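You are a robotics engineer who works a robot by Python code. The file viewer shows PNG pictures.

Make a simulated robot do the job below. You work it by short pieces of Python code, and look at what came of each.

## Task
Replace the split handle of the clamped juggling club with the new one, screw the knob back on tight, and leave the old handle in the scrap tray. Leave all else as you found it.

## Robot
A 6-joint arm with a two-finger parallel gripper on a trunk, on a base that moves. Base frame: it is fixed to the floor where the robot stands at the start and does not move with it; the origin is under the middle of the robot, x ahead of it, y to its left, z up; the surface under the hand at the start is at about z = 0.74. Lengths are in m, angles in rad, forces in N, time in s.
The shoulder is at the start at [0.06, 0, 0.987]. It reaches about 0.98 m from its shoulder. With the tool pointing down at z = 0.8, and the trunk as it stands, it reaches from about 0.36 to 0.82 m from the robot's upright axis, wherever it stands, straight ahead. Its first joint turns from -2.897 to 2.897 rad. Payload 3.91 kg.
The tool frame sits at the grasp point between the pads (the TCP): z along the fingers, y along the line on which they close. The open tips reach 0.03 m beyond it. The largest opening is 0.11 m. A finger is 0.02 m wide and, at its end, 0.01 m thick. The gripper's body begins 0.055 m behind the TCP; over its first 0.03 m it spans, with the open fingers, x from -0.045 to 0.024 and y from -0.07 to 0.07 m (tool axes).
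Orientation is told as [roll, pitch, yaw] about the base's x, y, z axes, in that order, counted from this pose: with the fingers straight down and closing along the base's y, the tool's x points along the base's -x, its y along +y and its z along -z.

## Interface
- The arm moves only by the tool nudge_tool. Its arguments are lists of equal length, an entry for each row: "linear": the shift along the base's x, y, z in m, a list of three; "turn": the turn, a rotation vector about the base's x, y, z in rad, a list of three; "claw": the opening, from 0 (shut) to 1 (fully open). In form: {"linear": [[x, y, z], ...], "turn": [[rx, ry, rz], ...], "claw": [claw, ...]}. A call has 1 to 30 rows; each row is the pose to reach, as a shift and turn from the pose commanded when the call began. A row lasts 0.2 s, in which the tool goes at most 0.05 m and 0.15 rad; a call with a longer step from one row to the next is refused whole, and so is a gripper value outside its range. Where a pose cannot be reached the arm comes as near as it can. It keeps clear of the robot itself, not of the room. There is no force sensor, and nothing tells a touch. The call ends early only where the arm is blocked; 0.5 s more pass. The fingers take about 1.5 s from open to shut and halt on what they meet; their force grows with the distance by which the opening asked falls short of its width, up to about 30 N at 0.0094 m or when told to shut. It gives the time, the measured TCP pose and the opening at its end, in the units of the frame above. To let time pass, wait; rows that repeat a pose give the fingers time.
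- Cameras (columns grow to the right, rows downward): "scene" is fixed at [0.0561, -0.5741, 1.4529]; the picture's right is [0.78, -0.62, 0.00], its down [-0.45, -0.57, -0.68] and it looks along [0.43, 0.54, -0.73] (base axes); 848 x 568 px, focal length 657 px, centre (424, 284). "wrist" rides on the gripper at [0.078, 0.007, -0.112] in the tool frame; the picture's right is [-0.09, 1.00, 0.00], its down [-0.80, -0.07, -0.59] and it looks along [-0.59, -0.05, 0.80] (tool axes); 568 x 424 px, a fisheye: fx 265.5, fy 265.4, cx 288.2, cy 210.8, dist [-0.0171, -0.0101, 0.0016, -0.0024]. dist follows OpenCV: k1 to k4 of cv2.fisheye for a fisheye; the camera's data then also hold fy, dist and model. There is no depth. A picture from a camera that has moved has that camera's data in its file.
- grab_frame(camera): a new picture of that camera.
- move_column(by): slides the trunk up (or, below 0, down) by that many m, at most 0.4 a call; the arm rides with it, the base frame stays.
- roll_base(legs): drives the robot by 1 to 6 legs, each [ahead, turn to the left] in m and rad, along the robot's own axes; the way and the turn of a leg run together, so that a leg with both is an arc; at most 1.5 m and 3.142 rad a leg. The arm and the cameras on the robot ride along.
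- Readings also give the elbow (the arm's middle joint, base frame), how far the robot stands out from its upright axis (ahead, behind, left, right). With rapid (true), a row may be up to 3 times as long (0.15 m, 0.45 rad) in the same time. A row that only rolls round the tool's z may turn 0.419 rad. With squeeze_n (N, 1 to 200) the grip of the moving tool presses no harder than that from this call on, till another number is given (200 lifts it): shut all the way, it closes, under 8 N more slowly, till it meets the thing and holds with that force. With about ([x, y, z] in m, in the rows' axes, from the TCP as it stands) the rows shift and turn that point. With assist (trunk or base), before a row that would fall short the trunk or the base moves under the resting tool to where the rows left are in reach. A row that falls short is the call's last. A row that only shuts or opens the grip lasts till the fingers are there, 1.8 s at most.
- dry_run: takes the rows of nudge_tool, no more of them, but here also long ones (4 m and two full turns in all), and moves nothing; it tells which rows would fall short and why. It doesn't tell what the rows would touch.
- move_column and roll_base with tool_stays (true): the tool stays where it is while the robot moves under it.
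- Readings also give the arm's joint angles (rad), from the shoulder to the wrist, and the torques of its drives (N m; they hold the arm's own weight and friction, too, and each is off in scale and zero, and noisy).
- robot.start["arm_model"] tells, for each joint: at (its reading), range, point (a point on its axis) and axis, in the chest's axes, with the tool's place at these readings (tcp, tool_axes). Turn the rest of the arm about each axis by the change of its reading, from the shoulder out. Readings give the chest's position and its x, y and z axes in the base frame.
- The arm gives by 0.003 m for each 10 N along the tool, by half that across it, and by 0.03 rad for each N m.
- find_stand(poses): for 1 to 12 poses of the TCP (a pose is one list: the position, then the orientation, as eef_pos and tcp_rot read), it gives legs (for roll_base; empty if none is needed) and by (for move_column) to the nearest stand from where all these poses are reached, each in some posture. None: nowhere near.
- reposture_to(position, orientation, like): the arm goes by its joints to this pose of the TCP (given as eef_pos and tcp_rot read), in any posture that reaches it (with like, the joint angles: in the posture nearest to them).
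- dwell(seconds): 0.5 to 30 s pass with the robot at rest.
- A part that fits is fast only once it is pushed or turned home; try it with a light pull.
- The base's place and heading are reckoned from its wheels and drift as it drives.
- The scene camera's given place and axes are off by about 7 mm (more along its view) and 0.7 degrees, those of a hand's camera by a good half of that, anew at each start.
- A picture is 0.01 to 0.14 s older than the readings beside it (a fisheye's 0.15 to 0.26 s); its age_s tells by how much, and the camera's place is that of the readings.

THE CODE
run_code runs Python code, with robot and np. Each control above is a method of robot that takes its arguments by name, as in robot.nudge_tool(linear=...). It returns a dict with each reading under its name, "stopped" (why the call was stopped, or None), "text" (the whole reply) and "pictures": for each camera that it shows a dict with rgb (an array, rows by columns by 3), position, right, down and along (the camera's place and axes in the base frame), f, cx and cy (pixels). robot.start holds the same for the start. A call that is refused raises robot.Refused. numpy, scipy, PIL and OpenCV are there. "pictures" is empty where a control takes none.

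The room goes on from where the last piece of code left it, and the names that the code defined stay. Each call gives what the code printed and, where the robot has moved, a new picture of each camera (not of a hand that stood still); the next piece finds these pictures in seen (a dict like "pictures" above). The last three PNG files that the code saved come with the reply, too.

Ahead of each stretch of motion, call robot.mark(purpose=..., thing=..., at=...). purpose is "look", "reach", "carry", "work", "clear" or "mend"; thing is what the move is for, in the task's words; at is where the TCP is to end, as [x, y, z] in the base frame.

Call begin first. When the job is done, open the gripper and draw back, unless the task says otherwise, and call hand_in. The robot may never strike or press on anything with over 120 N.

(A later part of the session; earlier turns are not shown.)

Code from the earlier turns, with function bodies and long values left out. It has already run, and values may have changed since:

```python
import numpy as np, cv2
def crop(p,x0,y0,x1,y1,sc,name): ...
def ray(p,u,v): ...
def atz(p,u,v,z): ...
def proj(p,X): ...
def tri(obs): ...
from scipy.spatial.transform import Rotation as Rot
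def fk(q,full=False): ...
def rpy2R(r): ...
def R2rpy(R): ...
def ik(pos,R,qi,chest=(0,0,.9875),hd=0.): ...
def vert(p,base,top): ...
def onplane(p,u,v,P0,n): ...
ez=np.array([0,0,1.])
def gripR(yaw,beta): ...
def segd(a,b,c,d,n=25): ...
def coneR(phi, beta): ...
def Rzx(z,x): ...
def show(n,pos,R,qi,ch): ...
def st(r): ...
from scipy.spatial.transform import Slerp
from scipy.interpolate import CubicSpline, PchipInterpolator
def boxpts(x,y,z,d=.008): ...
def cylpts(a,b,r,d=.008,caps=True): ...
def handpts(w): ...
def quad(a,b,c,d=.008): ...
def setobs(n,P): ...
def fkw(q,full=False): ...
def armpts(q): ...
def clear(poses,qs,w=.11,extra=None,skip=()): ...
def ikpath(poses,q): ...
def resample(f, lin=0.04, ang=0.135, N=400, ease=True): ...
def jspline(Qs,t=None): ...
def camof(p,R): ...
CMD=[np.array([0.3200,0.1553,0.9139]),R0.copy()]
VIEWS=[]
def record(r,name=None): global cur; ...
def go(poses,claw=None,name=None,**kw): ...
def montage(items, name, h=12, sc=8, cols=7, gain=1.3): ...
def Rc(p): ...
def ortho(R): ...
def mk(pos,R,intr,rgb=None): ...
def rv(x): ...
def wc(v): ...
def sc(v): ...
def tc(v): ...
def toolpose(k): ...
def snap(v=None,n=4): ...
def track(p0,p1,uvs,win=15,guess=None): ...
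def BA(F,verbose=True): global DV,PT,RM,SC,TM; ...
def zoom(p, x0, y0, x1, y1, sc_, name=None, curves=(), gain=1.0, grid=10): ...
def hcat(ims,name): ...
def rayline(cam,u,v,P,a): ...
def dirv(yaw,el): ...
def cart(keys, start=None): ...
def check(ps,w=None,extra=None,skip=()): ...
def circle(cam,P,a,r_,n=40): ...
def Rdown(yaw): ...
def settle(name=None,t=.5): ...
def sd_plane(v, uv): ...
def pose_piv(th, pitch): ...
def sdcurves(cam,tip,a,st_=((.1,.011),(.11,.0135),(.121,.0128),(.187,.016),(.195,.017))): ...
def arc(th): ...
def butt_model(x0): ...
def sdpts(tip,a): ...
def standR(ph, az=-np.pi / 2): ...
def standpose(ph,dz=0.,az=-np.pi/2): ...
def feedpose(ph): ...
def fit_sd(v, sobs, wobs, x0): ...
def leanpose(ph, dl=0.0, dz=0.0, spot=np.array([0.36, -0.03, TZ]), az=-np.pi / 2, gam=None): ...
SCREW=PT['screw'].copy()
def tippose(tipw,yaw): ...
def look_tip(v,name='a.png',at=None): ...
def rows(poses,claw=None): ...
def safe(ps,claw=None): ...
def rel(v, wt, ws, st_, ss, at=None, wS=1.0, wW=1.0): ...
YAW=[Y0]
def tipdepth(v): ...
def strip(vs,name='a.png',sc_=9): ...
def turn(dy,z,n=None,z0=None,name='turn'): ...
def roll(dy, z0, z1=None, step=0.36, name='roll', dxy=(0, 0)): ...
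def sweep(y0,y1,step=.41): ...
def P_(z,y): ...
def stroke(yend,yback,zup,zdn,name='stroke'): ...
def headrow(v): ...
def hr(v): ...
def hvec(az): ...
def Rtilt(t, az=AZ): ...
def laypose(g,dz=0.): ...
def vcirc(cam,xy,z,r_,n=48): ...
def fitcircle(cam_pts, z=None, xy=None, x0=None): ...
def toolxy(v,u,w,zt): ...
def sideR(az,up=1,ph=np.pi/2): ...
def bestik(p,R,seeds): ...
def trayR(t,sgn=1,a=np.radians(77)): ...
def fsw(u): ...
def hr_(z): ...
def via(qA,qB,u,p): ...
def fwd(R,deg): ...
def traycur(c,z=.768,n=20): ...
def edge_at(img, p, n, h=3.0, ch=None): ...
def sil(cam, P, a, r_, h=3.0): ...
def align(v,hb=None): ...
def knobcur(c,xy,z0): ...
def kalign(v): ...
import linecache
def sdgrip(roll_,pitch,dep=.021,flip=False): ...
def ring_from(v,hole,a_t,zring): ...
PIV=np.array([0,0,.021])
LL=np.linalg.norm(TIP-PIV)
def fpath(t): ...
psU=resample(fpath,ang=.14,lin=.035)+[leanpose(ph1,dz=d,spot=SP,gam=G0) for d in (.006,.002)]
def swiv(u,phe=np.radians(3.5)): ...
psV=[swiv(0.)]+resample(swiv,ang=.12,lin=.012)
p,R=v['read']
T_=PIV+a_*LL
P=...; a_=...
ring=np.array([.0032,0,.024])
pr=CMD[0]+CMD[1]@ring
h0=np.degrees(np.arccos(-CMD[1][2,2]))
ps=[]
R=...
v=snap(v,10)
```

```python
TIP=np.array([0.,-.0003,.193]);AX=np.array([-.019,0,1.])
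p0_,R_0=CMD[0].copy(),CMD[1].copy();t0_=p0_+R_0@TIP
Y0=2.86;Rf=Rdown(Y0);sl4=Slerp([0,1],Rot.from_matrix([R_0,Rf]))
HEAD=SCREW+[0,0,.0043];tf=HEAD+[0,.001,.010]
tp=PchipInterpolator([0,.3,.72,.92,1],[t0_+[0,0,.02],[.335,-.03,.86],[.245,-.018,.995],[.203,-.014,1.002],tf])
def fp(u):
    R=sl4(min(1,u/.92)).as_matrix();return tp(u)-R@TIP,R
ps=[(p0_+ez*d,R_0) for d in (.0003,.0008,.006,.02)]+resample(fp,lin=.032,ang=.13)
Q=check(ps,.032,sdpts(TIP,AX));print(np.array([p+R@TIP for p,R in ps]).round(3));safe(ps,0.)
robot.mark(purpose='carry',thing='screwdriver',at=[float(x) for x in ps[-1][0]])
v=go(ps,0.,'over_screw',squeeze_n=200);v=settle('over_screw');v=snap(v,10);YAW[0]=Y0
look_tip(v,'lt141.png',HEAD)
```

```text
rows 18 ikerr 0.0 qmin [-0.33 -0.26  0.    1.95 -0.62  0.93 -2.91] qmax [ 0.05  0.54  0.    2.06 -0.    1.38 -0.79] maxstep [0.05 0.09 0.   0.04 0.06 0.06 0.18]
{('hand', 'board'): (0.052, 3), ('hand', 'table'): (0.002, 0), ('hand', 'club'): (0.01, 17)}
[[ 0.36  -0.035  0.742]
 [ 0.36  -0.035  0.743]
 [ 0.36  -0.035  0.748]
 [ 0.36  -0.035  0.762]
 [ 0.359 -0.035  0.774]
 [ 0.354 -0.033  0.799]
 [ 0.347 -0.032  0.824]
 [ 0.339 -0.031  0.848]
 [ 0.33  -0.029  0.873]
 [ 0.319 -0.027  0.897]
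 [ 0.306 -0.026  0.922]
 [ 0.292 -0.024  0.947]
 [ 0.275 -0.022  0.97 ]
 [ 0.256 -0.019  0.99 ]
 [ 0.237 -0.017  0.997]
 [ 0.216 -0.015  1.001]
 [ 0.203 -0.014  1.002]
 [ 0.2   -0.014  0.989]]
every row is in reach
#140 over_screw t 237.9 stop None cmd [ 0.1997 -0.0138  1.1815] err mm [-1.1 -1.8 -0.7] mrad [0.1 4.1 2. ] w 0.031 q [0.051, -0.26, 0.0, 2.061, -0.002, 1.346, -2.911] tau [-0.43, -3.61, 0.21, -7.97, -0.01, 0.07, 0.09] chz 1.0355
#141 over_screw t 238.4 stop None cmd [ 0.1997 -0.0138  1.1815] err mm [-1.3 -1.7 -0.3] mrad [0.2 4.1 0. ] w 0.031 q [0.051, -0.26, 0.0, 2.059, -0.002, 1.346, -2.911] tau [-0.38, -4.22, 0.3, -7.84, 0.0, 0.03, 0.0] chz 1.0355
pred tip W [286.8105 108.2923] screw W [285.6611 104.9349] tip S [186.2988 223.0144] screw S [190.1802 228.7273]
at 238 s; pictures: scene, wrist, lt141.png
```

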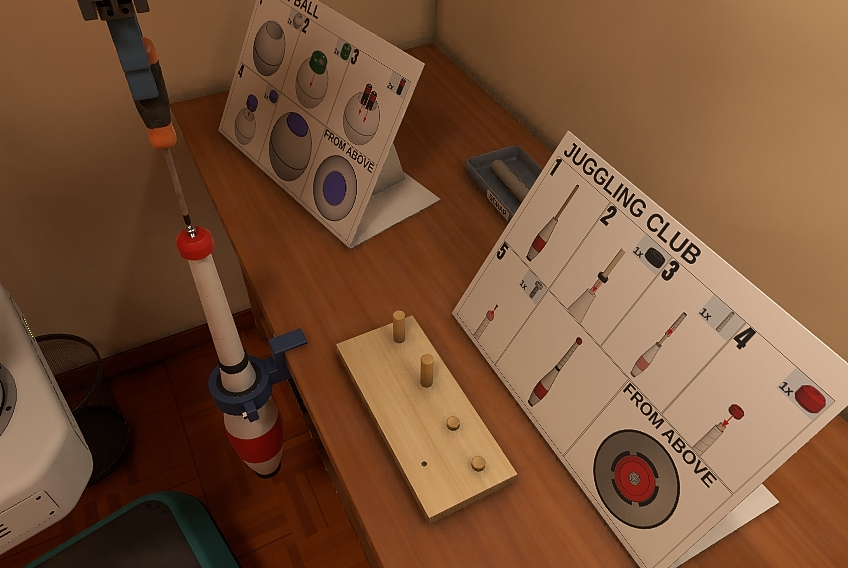

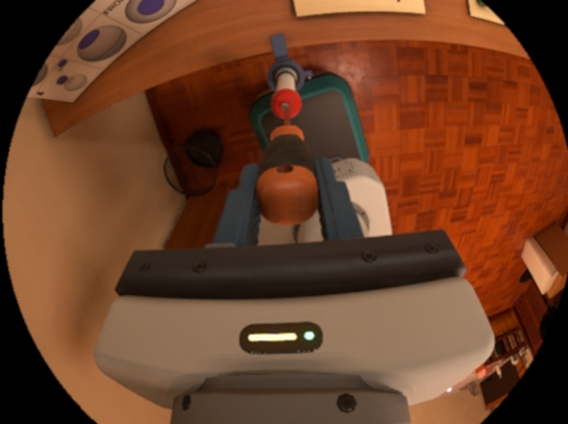

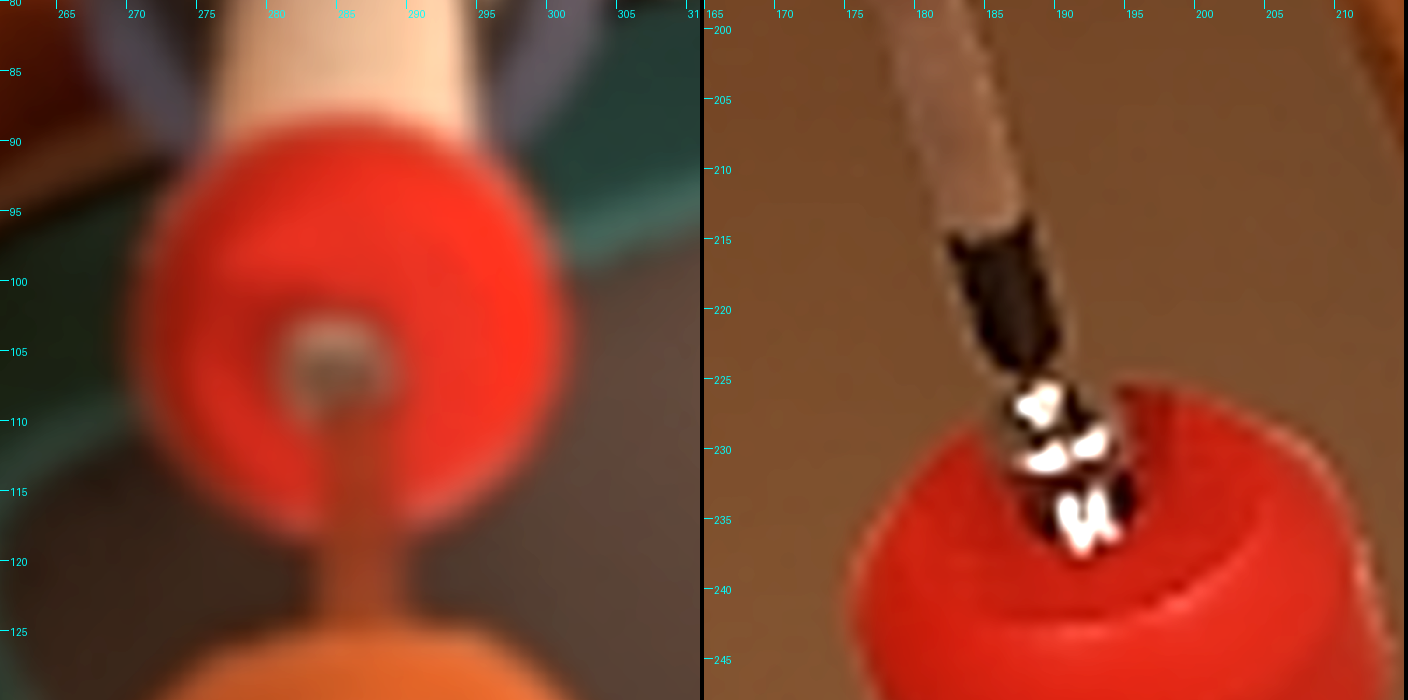

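```python
v=VIEWS[-1]
d=rel(v,(286.6,108.3),(284.8,106.3),(187.9,224.7),(189.3,228.3),at=HEAD)
for i in range(42,66):
    x=VIEWS[i];yaw=np.arctan2(-x['cmd'][1][1,0],-x['cmd'][1][0,0]);e=Rot.from_matrix(x['read'][1]@x['cmd'][1].T).as_rotvec()
    print(i,x['name'],(x['cmd'][0]-[0,0,.1812]).round(4),'yaw',round(yaw,2),'err',((x['read'][0]-x['cmd'][0])*1000).round(1),'eyaw',round(e[2],3),'t7',x['tau'][6],'w',x['w'],'hr',round(hr(x),2) if x['S'] is not None else None)
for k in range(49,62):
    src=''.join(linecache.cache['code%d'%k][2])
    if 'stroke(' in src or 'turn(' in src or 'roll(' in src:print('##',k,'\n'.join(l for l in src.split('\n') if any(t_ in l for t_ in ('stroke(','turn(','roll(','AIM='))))
```

```text
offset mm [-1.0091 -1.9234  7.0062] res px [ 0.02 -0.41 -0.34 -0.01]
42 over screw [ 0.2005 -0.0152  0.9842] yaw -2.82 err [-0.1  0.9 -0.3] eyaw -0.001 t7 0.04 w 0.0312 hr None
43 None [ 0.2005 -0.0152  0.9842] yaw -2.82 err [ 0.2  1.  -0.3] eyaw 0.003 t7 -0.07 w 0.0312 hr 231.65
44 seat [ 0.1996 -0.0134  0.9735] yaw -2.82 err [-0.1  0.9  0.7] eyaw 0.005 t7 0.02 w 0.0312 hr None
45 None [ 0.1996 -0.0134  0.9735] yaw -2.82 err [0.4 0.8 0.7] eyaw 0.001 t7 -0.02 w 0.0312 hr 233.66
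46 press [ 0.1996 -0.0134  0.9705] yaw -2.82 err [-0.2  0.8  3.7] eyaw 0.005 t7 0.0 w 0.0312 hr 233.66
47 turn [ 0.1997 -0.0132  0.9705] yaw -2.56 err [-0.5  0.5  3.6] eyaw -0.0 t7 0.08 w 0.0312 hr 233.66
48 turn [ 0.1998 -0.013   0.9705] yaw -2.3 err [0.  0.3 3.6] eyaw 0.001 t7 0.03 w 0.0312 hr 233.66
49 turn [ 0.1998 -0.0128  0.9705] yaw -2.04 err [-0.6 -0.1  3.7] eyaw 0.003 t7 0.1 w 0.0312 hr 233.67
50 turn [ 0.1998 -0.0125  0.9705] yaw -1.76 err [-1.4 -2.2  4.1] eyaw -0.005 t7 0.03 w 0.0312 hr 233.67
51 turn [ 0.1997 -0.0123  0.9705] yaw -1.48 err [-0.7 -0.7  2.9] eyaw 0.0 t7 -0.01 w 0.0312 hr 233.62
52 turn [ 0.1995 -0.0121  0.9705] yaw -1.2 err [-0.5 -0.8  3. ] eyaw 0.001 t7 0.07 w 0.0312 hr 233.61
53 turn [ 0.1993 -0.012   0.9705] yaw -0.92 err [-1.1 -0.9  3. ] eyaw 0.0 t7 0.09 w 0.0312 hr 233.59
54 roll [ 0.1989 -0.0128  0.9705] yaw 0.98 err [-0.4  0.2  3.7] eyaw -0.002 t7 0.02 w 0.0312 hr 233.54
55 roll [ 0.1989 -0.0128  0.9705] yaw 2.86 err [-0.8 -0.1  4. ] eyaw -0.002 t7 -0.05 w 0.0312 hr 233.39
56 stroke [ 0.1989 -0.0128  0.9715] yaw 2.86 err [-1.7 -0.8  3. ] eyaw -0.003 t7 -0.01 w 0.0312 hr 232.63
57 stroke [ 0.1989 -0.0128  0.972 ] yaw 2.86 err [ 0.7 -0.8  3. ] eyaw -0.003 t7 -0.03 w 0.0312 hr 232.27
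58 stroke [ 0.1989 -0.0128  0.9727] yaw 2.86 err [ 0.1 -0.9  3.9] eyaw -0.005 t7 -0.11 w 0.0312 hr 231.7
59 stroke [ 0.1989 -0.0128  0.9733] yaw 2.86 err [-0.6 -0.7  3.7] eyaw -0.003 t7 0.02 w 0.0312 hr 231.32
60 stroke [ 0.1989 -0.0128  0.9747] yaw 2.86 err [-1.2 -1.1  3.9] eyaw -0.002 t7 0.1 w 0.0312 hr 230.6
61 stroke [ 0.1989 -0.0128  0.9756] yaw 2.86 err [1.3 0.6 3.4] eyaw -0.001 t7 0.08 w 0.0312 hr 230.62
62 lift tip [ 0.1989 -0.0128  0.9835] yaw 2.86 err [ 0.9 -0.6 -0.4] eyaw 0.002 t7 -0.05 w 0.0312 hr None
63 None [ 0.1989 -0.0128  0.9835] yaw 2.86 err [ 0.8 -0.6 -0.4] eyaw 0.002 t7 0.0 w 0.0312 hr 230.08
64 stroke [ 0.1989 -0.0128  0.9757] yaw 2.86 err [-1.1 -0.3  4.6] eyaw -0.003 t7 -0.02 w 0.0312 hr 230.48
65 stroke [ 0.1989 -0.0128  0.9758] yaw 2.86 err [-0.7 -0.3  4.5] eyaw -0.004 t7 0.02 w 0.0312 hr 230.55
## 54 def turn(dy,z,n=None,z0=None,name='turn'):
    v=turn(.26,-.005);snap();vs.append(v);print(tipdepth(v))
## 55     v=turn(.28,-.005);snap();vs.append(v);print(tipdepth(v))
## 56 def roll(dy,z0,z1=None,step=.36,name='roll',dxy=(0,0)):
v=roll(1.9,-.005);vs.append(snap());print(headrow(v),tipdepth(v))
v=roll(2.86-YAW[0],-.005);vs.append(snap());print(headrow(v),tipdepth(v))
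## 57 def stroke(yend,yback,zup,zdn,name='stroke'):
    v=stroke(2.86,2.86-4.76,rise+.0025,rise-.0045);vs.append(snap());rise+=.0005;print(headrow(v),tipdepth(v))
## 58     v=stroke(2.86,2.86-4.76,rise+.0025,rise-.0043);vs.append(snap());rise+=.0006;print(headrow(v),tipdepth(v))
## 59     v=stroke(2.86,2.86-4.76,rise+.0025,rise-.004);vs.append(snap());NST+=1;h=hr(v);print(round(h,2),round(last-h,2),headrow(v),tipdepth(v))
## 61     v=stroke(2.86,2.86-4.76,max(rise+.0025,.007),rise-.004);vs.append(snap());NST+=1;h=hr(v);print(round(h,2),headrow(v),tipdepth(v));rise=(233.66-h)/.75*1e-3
at 238 s; pictures: none, as the robot has not moved
```

```python
pS=CMD[0]+[.0008,.0016,0]
robot.mark(purpose='work',thing='knob screw',at=[float(pS[0]),float(pS[1]),float(pS[2]-.012)])
v=go([(pS-ez*d,Rf) for d in (.001,.004,.0065,.0085,.0095)],0.,'seat');v=settle('seat');v=snap(v,10)
look_tip(v,'lt143.png',HEAD);print(hr(v),headrow(v),tipdepth(v))
```

```text
#142 seat t 239.8 stop None cmd [ 0.2005 -0.0122  1.172 ] err mm [-1.8 -0.5  1. ] mrad [-0.8  4.4  0. ] w 0.031 q [0.045, -0.257, 0.0, 2.077, -0.002, 1.323, -2.904] tau [-0.35, -3.44, -0.24, -5.94, 0.06, -0.02, 0.05] chz 1.0356
#143 seat t 240.3 stop None cmd [ 0.2005 -0.0122  1.172 ] err mm [-2.  -0.5  1. ] mrad [-1.4  2.5  0. ] w 0.031 q [0.045, -0.257, 0.0, 2.079, -0.002, 1.323, -2.904] tau [-0.5, -2.61, 0.04, -6.61, 0.05, 0.03, 0.12] chz 1.0355
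pred tip W [286.8105 108.2923] screw W [287.7699 106.1547] tip S [187.5897 227.4243] screw S [190.1802 228.7273]
230.34548335974642 [(229.82, 192.54, 292), (230.8, 189.6, 339), (235.31, 191.3, 534), (234.56, 193.0, 209)] 218.6375
at 240 s; pictures: scene, wrist, lt143.png
```

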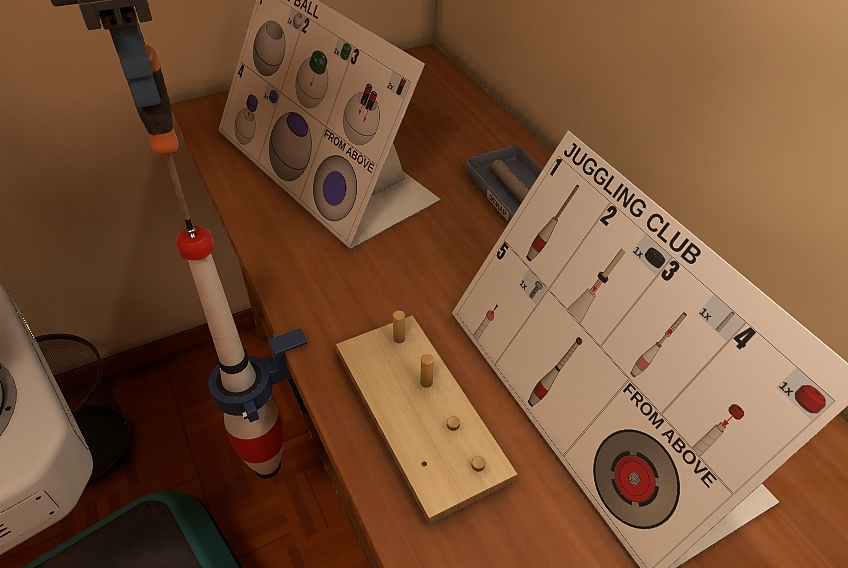

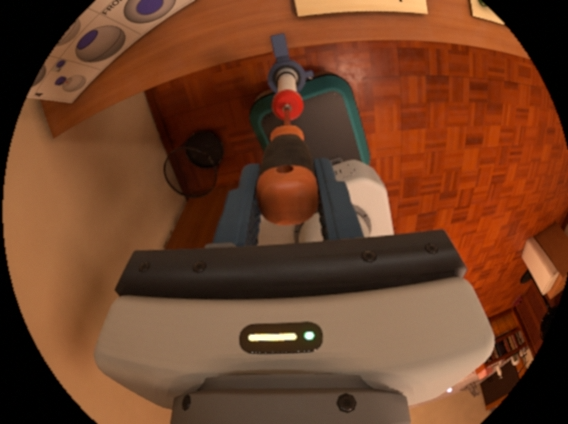

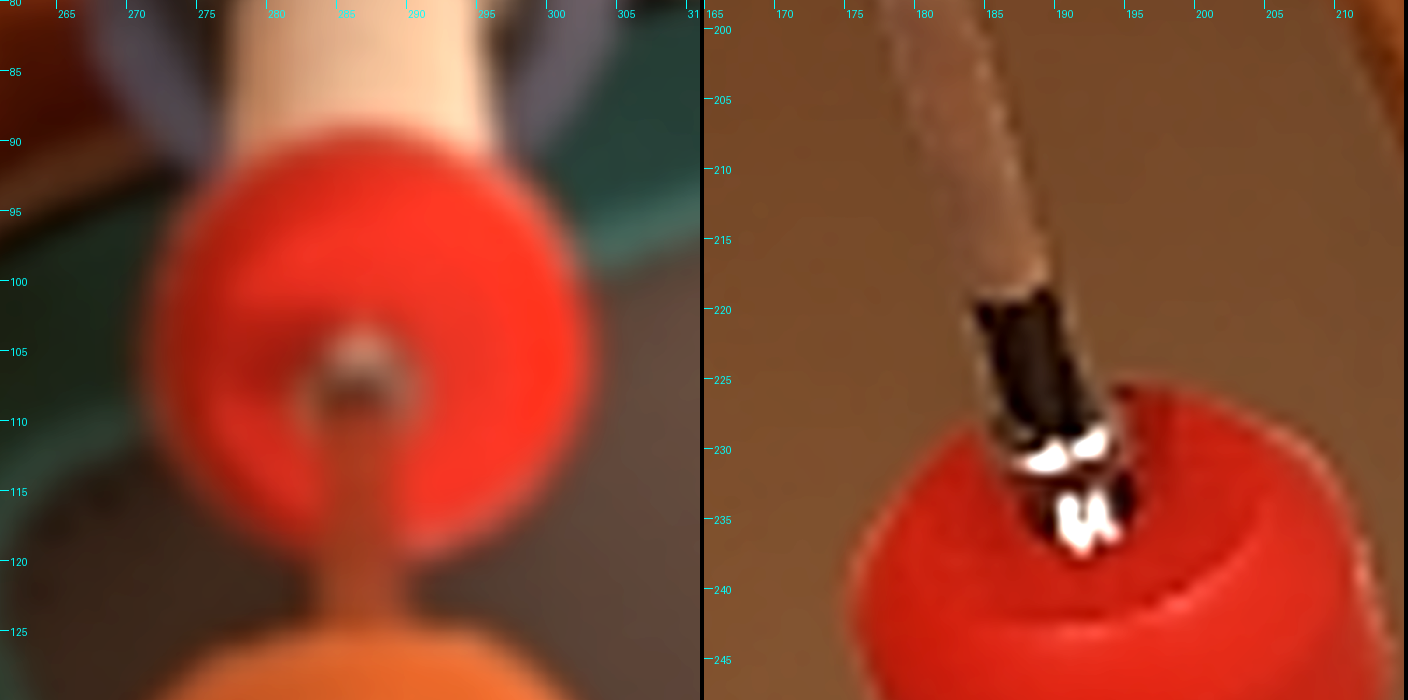

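```python
AIM=np.array([.2005,-.0126,.9762]);TIP=np.array([0.,0.,.193])
ps=[P_(.0012,2.86),P_(0.,2.86)]+[P_(0.,y) for y in sweep(2.86,-2.86,.38)]
safe(ps,0.);v=go(ps,0.,'in1');YAW[0]=-2.86;vs=[VIEWS[143],snap(n=8)];print(hr(v),headrow(v),tipdepth(v));strip(vs,'in1.png')
```

```text
every row is in reach
#144 in1 t 244.3 stop None cmd [ 0.2005 -0.0126  1.1692] err mm [-2.3 -1.7  2.3] mrad [-0.8  2.9  4. ] w 0.031 q [0.049, -0.253, 0.0, 2.08, 0.0, 1.318, 2.81] tau [-0.98, -1.81, 0.89, -4.35, -0.03, -0.26, 0.01] chz 1.0369
231.02374670184696 [(231.02, 190.62, 758), (235.09, 192.21, 544)] 220.4765625
at 244 s; pictures: scene, wrist, in1.png
```

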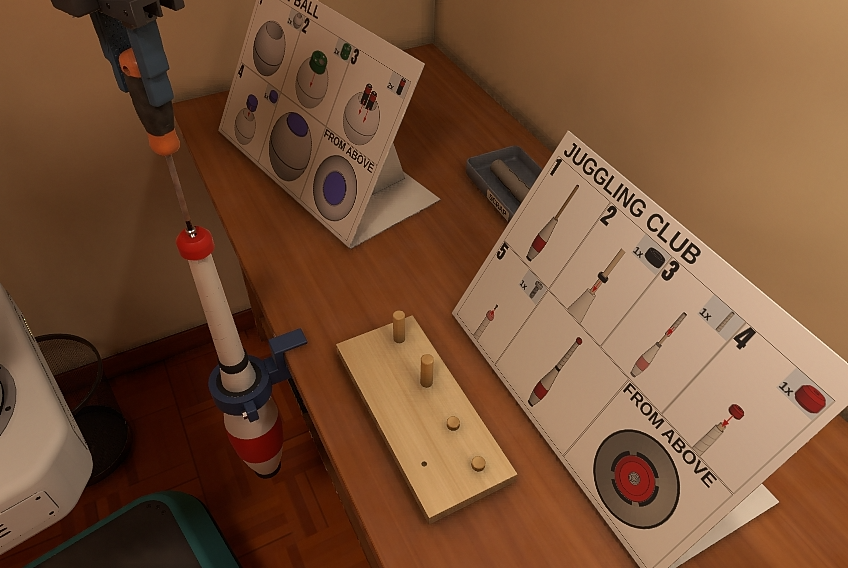

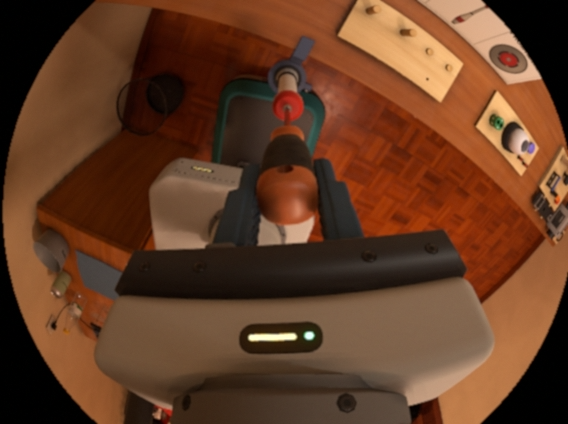

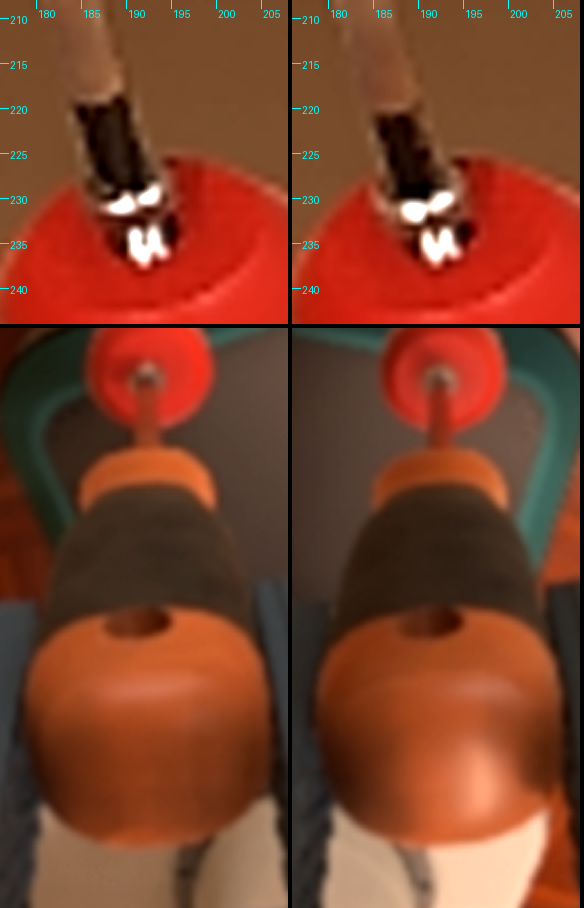

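```python
for i in range(2):
    rise=(233.66-hr(vs[-1]))/.75*1e-3;C=rise-.0007
    v=stroke(-2.86,-2.86+4.76,C+.0045,C-.0045,'in');vs.append(snap(n=8));print('hr',round(hr(v),2),headrow(v),round(tipdepth(v),2),'t7',v['tau'][6])
    if hr(v)-hr(vs[-2])<.15 or abs(v['tau'][6])>.2:break
strip(vs,'in2.png')
```

```text
#145 in t 250.7 stop None cmd [ 0.2005 -0.0126  1.1675] err mm [-0.6 -1.   2.1] mrad [-0.8  2.9  4. ] w 0.031 q [0.049, -0.253, 0.0, 2.082, 0.0, 1.316, 2.808] tau [0.36, -1.09, 0.08, -4.47, 0.12, -0.18, -0.04] chz 1.0368
hr 231.66 [(230.82, 192.88, 191), (232.0, 189.82, 343), (235.6, 192.05, 461)] 221.42 t7 -0.04
#146 in t 257.1 stop None cmd [ 0.2005 -0.0126  1.1667] err mm [-1.9 -1.4  2.2] mrad [ 2.2 -0.4  1. ] w 0.031 q [0.049, -0.257, 0.0, 2.087, 0.002, 1.311, 2.808] tau [-0.69, -1.86, 0.62, -4.56, 0.0, -0.1, 0.12] chz 1.0368
hr 231.97 [(231.97, 191.42, 680)] 221.62 t7 0.12
at 257 s; pictures: scene, wrist, in2.png
```

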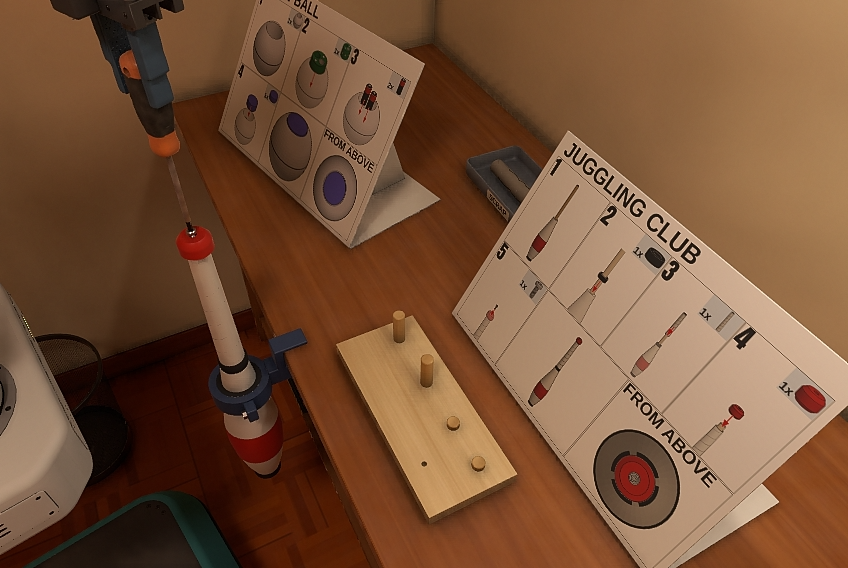

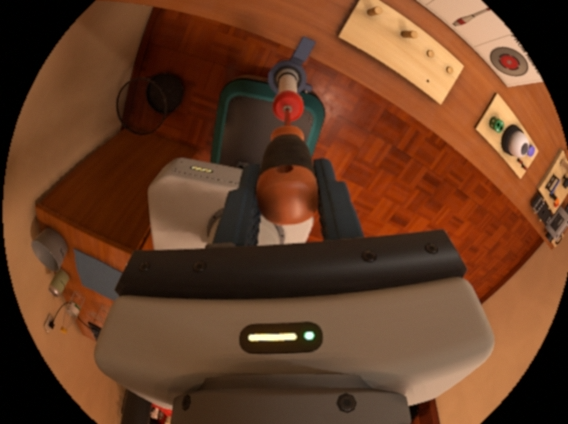

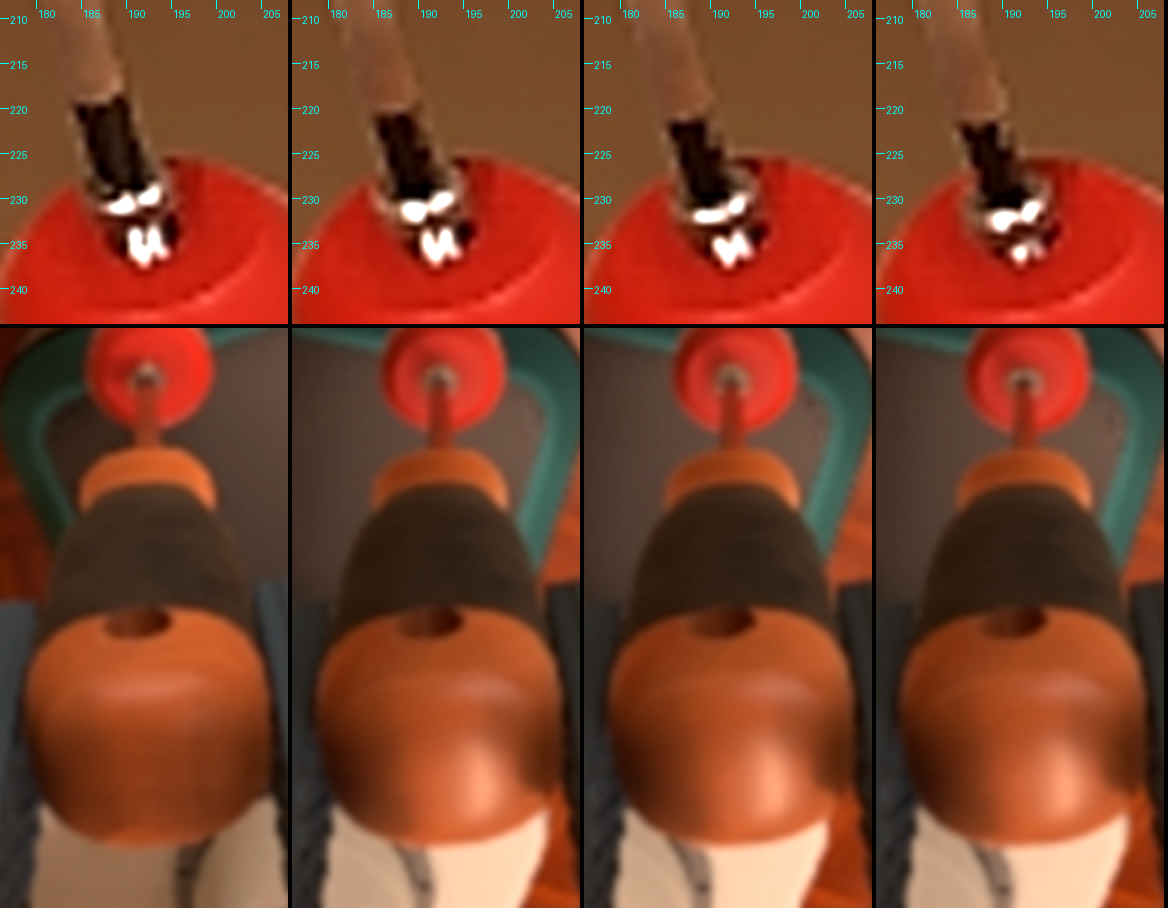

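```python
vs2=[vs[-1]]
for i in range(2):
    rise=(233.66-hr(vs2[-1]))/.75*1e-3;C=rise-.0009
    v=stroke(-2.86,-2.86+4.76,C+.0045,C-.0048,'in');vs2.append(snap(n=8));print('hr',round(hr(v),2),headrow(v),round(tipdepth(v),2),'t7',v['tau'][6])
    if hr(v)-hr(vs2[-2])<.12 or abs(v['tau'][6])>.22 or hr(v)>232.95:break
strip(vs2+[VIEWS[k] for k in (56,55,53)],'in3.png')
```

```text
#147 in t 263.6 stop None cmd [ 0.2005 -0.0126  1.1657] err mm [-1.1 -0.5  2.9] mrad [0.7 1.2 1. ] w 0.031 q [0.047, -0.255, 0.0, 2.087, 0.0, 1.309, 2.81] tau [-0.45, -2.23, -0.28, -4.94, -0.1, -0.11, -0.03] chz 1.0368
hr 232.66 [(232.0, 193.21, 171), (233.0, 190.25, 325)] 222.35 t7 -0.03
#148 in t 270.2 stop None cmd [ 0.2005 -0.0126  1.1648] err mm [-1.1 -0.8  1.6] mrad [ 1.5 -1.6  1. ] w 0.031 q [0.049, -0.253, 0.0, 2.089, 0.002, 1.307, 2.81] tau [-0.66, -1.21, 0.51, -4.86, 0.02, -0.16, 0.05] chz 1.0368
hr 233.12 [(233.12, 191.51, 797)] 222.63 t7 0.05
at 270 s; pictures: scene, wrist, in3.png
```

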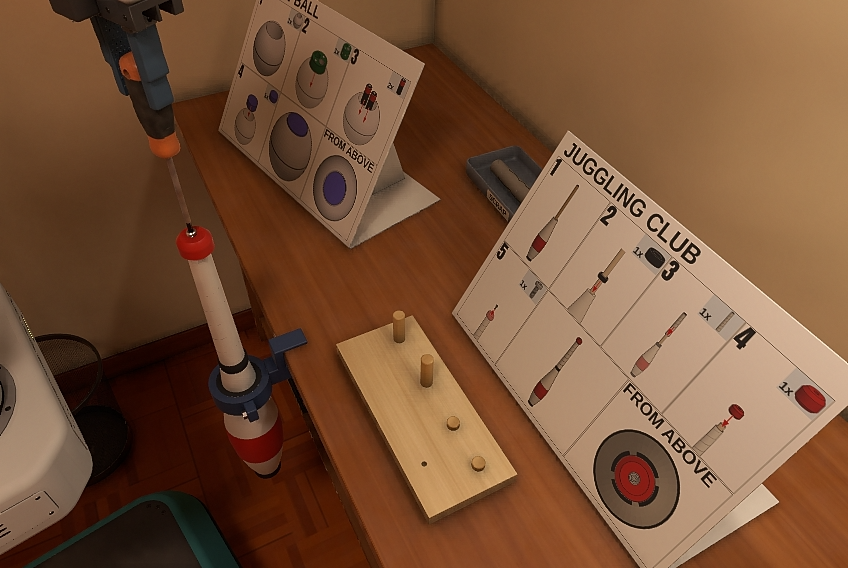

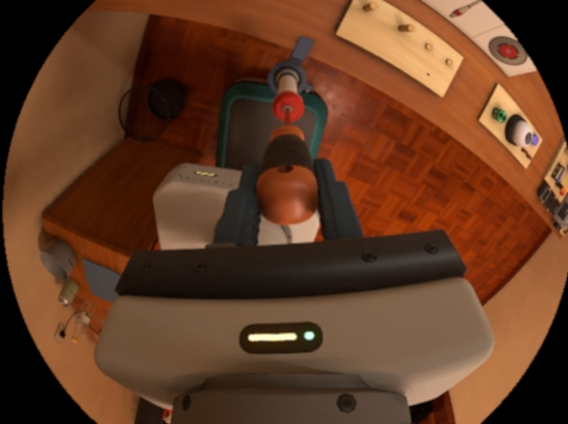

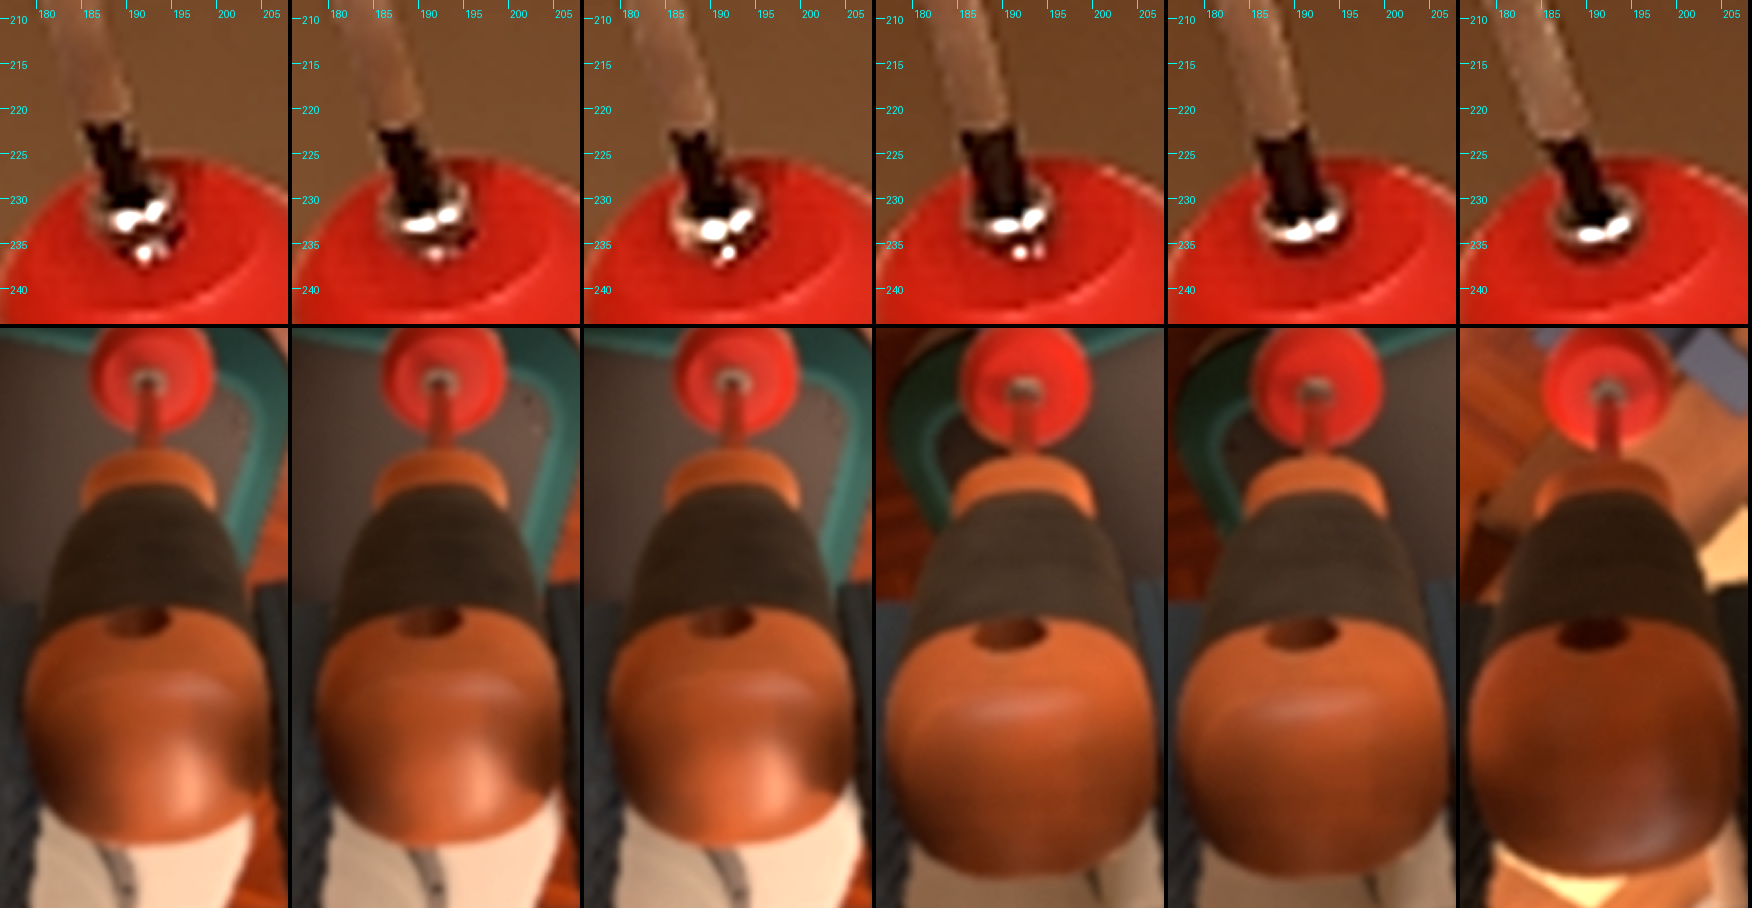

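```python
r=robot.grab_frame(camera='scene');print(list(r.keys()))
def tq(n=12):
    L_=[robot.grab_frame(camera='scene').get('joint torques') for _ in range(n)]
    if L_[0] is None:return None
    L_=np.array(L_);return L_.mean(0),L_.std(0)
print(tq())
rise=(233.66-hr(vs2[-1]))/.75*1e-3;C=rise-.0011;ZD=C-.005
v=stroke(1.9-3.0,1.9,C+.0045,ZD,'in');vs3=[vs2[-1],snap(n=8)];print('hr',round(hr(v),2),headrow(v),round(tipdepth(v),2),'t7',v['tau'][6],tq())
```

```text
['stopped', 'text', 'taken', 'pictures']
None
#149 in t 275.7 stop None cmd [ 0.2005 -0.0126  1.1638] err mm [-3.2 -1.6  3.6] mrad [ 0.5 -0.9  4. ] w 0.031 q [0.049, -0.257, 0.0, 2.093, 0.002, 1.304, 1.049] tau [0.64, -1.22, 0.27, -4.27, 0.01, -0.19, -0.02] chz 1.0368
hr 233.39 [(232.83, 193.5, 271), (233.8, 190.5, 371)] 223.37 t7 -0.02 None
at 276 s; pictures: scene, wrist
```

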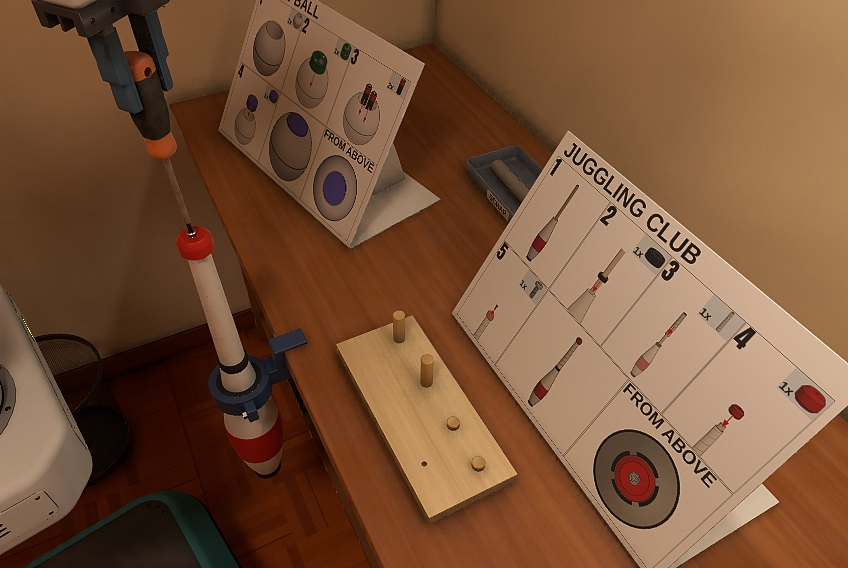

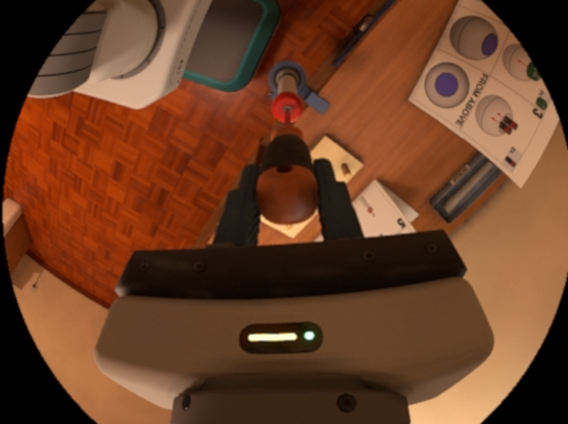

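```python
def holeu(v):
    im=v['W']['rgb'].astype(float)[165:175,266:304,0].mean(0);b=np.linspace(im[:4].mean(),im[-4:].mean(),len(im));w_=np.clip(1-im/b-.1,0,None)
    return float(266+(w_*np.arange(len(im))).sum()/max(w_.sum(),1e-6))
def step(dy,z=None,n=2):
    z=ZD if z is None else z;ys=YAW[0]+dy*np.arange(1,n+1)/n
    v=go([P_(z,y) for y in ys],0.,'tight');YAW[0]=float(ys[-1]);snap(n=6)
    e=Rot.from_matrix(v['read'][1]@CMD[1].T).as_rotvec()[2]
    print('   yaw %.2f t7 %.2f eyaw %.3f dz %.1f w %.4f hr %.2f tipd %.2f hole %.2f'%(YAW[0],v['tau'][6],e,(v['read'][0][2]-CMD[0][2])*1000,v['w'],hr(v),tipdepth(v),holeu(v)));return v
print([round(holeu(VIEWS[k]),2) for k in range(143,150)])
for i in range(5):
    v=step(-.352);vs3.append(v)
    if abs(v['tau'][6])>.2 or abs(v['w']-.031)>.0007:break
strip(vs3[1:],'in4.png')
```

```text
[286.16, 286.47, 286.28, 286.21, 286.09, 285.92, 283.45]
#150 tight t 276.8 stop None cmd [ 0.2005 -0.0126  1.1638] err mm [-1.3 -1.   4.1] mrad [2.5 4.3 1. ] w 0.031 q [0.052, -0.25, 0.0, 2.087, 0.003, 1.309, 1.398] tau [0.29, -1.41, 0.04, -4.49, 0.11, -0.22, 0.08] chz 1.0368
   yaw -1.45 t7 0.08 eyaw 0.001 dz 4.1 w 0.0310 hr 233.38 tipd 222.85 hole 283.67
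#151 tight t 277.8 stop None cmd [ 0.2005 -0.0126  1.1638] err mm [-1.2 -1.   3.6] mrad [1.2 4.9 1. ] w 0.031 q [0.047, -0.25, 0.0, 2.087, 0.0, 1.309, 1.756] tau [-1.11, -1.29, 0.3, -4.43, 0.06, -0.23, 0.01] chz 1.0368
   yaw -1.80 t7 0.01 eyaw 0.001 dz 3.6 w 0.0310 hr 233.39 tipd 222.40 hole 283.63
#152 tight t 278.5 stop None cmd [ 0.2005 -0.0126  1.1638] err mm [-2.9 -0.1  3.2] mrad [-0.6 -0.8  5. ] w 0.031 q [0.045, -0.255, 0.0, 2.093, 0.0, 1.304, 2.105] tau [-0.1, -1.19, 0.05, -3.77, 0.11, -0.05, -0.01] chz 1.0368
   yaw -2.16 t7 -0.01 eyaw 0.005 dz 3.2 w 0.0310 hr 233.48 tipd 222.56 hole 284.31
#153 tight t 279.2 stop None cmd [ 0.2005 -0.0126  1.1638] err mm [-2.2 -1.   3. ] mrad [ 2.8 -0.4  8. ] w 0.031 q [0.051, -0.255, 0.0, 2.093, 0.003, 1.306, 2.449] tau [-0.5, -1.85, 0.24, -4.79, -0.09, -0.26, -0.06] chz 1.0368
   yaw -2.51 t7 -0.06 eyaw 0.008 dz 3.0 w 0.0310 hr 233.47 tipd 222.58 hole 284.85
#154 tight t 280.1 stop None cmd [ 0.2005 -0.0126  1.1638] err mm [-1.4 -1.9  3. ] mrad [1.6 1.5 4. ] w 0.031 q [0.047, -0.253, 0.0, 2.091, 0.0, 1.306, 2.81] tau [0.7, -1.71, 0.55, -3.95, -0.09, -0.07, -0.01] chz 1.0368
   yaw -2.86 t7 -0.01 eyaw 0.004 dz 3.0 w 0.0310 hr 233.50 tipd 223.07 hole 285.93
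at 280 s; pictures: scene, wrist, in4.png
```

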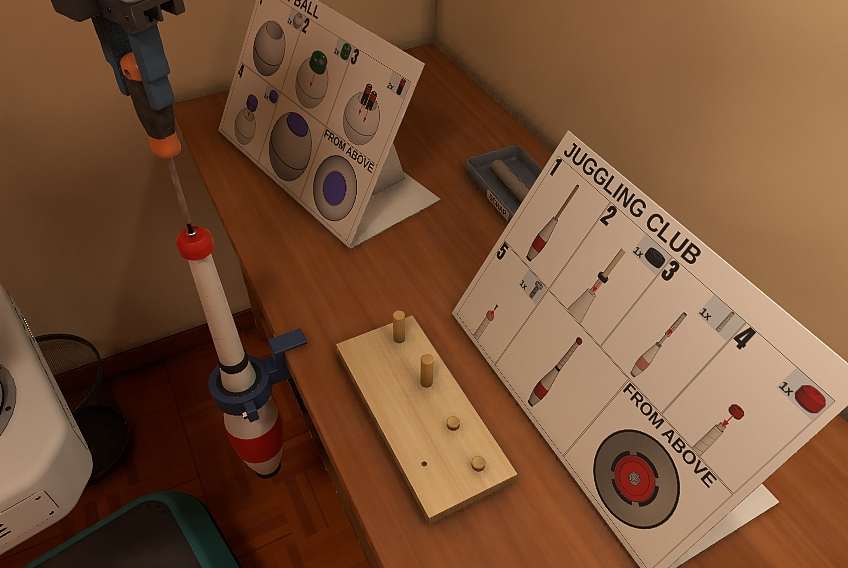

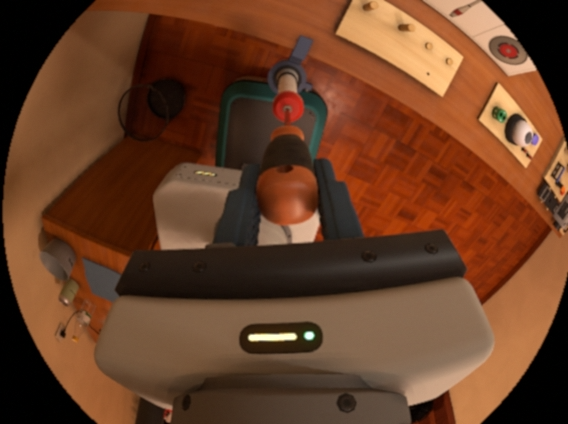

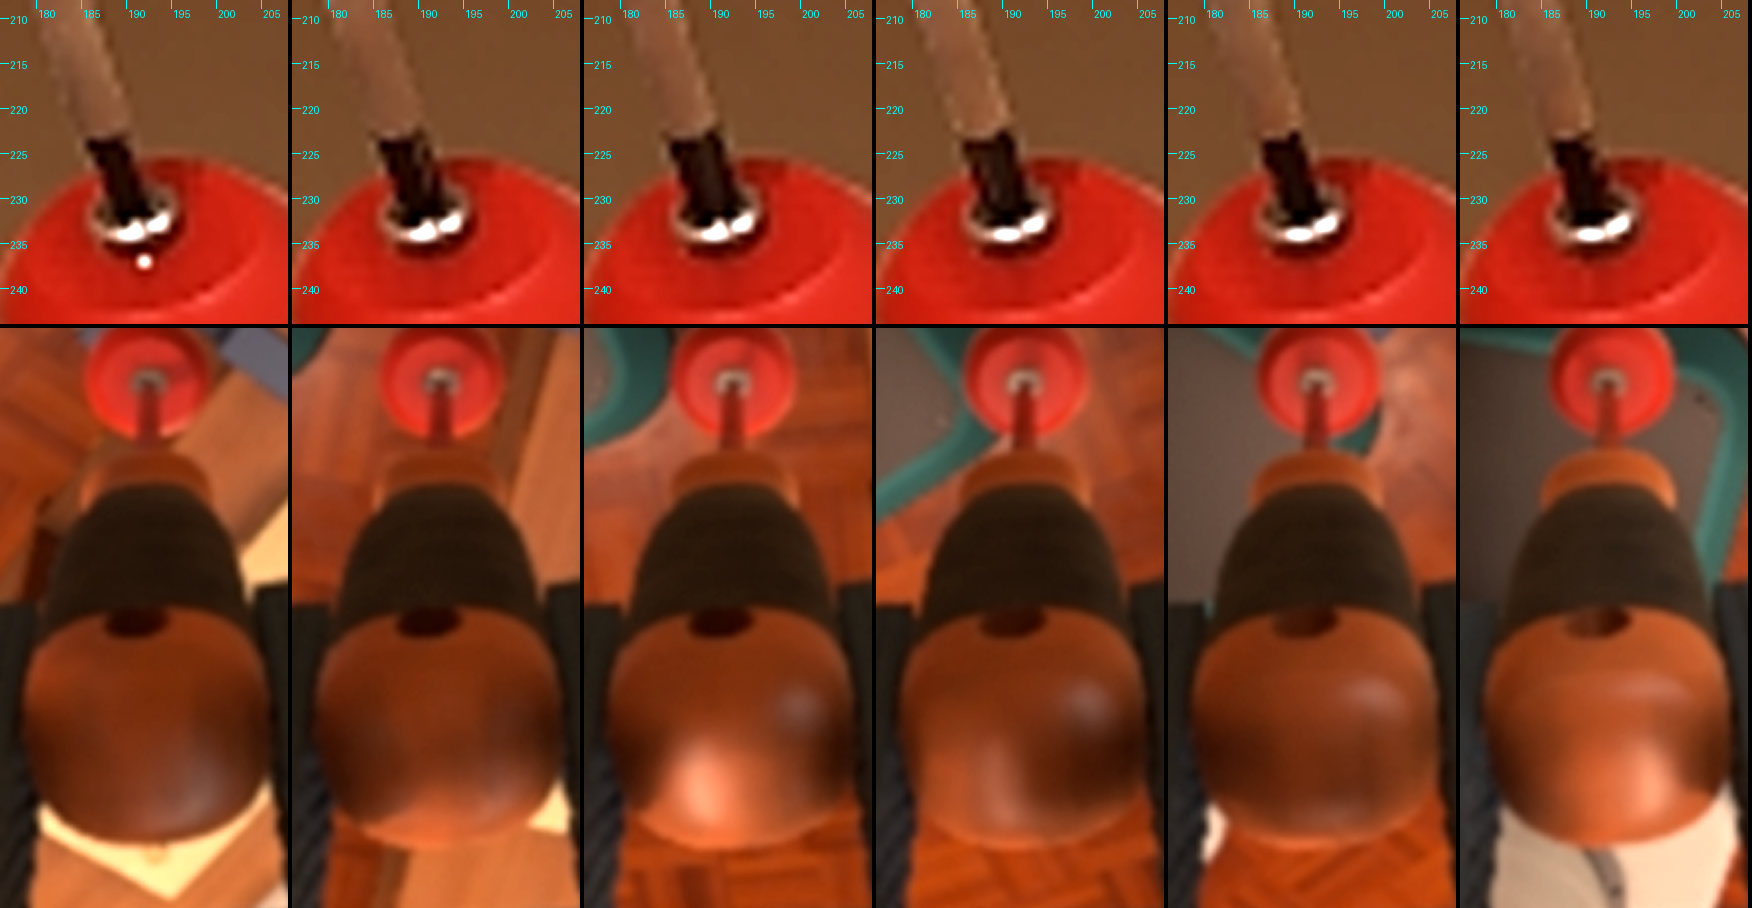

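```python
C=-.0008;ZD=C-.0052
v=stroke(1.9-1.5,1.9,C+.005,ZD,'in');vs4=[snap(n=8)];print('hr',round(hr(v),2),round(tipdepth(v),2),'t7',v['tau'][6])
if abs(v['tau'][6])<.2:
  for i in range(7):
    v=step(-.3);vs4.append(v)
    if abs(v['tau'][6])>.18 or abs(v['w']-.031)>.0007:break
strip(vs4[-6:],'in5.png')
```

```text
#155 in t 284.9 stop None cmd [ 0.2005 -0.0126  1.1632] err mm [-2.  -1.8  4. ] mrad [ 0.8 -1.8  4. ] w 0.031 q [0.047, -0.257, 0.0, 2.094, 0.0, 1.302, -0.45] tau [-0.47, -1.25, 0.33, -4.19, 0.03, -0.1, -0.05] chz 1.0368
hr 233.6 223.58 t7 -0.05
#156 tight t 285.7 stop None cmd [ 0.2005 -0.0126  1.1632] err mm [-1.5 -1.9  4. ] mrad [ 2.1 -0.8  2. ] w 0.031 q [0.049, -0.255, 0.0, 2.093, 0.0, 1.304, -0.148] tau [0.24, -1.21, 0.27, -4.66, 0.0, -0.18, -0.03] chz 1.0368
   yaw 0.10 t7 -0.03 eyaw 0.002 dz 4.0 w 0.0310 hr 233.60 tipd 223.23 hole 278.69
#157 tight t 286.4 stop None cmd [ 0.2005 -0.0126  1.1632] err mm [-1.6 -1.2  3.6] mrad [-3.5  2.7  4. ] w 0.031 q [0.045, -0.253, 0.0, 2.091, -0.003, 1.306, 0.152] tau [-0.8, -0.88, 0.31, -3.93, 0.19, -0.04, -0.04] chz 1.0368
   yaw -0.20 t7 -0.04 eyaw 0.004 dz 3.6 w 0.0310 hr 233.60 tipd 222.86 hole 279.40
#158 tight t 287.2 stop None cmd [ 0.2005 -0.0126  1.1632] err mm [-1.8 -0.5  3.1] mrad [-4.  1.  1.] w 0.031 q [0.042, -0.251, 0.0, 2.091, -0.005, 1.306, 0.459] tau [0.16, -1.4, -0.05, -4.21, 0.19, -0.28, 0.02] chz 1.0368
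   yaw -0.50 t7 0.02 eyaw 0.001 dz 3.1 w 0.0310 hr 233.60 tipd 223.08 hole 280.95
#159 tight t 288.0 stop None cmd [ 0.2005 -0.0126  1.1632] err mm [-2.1 -0.8  4.2] mrad [-2.1 -2.1  3. ] w 0.031 q [0.045, -0.255, 0.0, 2.094, -0.002, 1.304, 0.75] tau [-0.09, -1.78, 0.0, -4.46, -0.04, -0.21, 0.07] chz 1.0368
   yaw -0.80 t7 0.07 eyaw 0.003 dz 4.2 w 0.0310 hr 233.66 tipd 222.84 hole 283.67
#160 tight t 288.9 stop None cmd [ 0.2005 -0.0126  1.1632] err mm [-1.9 -0.6  4.2] mrad [-3.2  1.8 10. ] w 0.031 q [0.045, -0.255, 0.0, 2.093, -0.002, 1.304, 1.045] tau [0.74, -1.05, 0.65, -5.3, 0.07, 0.06, 0.24] chz 1.0368
   yaw -1.10 t7 0.24 eyaw 0.010 dz 4.2 w 0.0310 hr 233.66 tipd 223.53 hole 283.47
at 289 s; pictures: scene, wrist, in5.png
```

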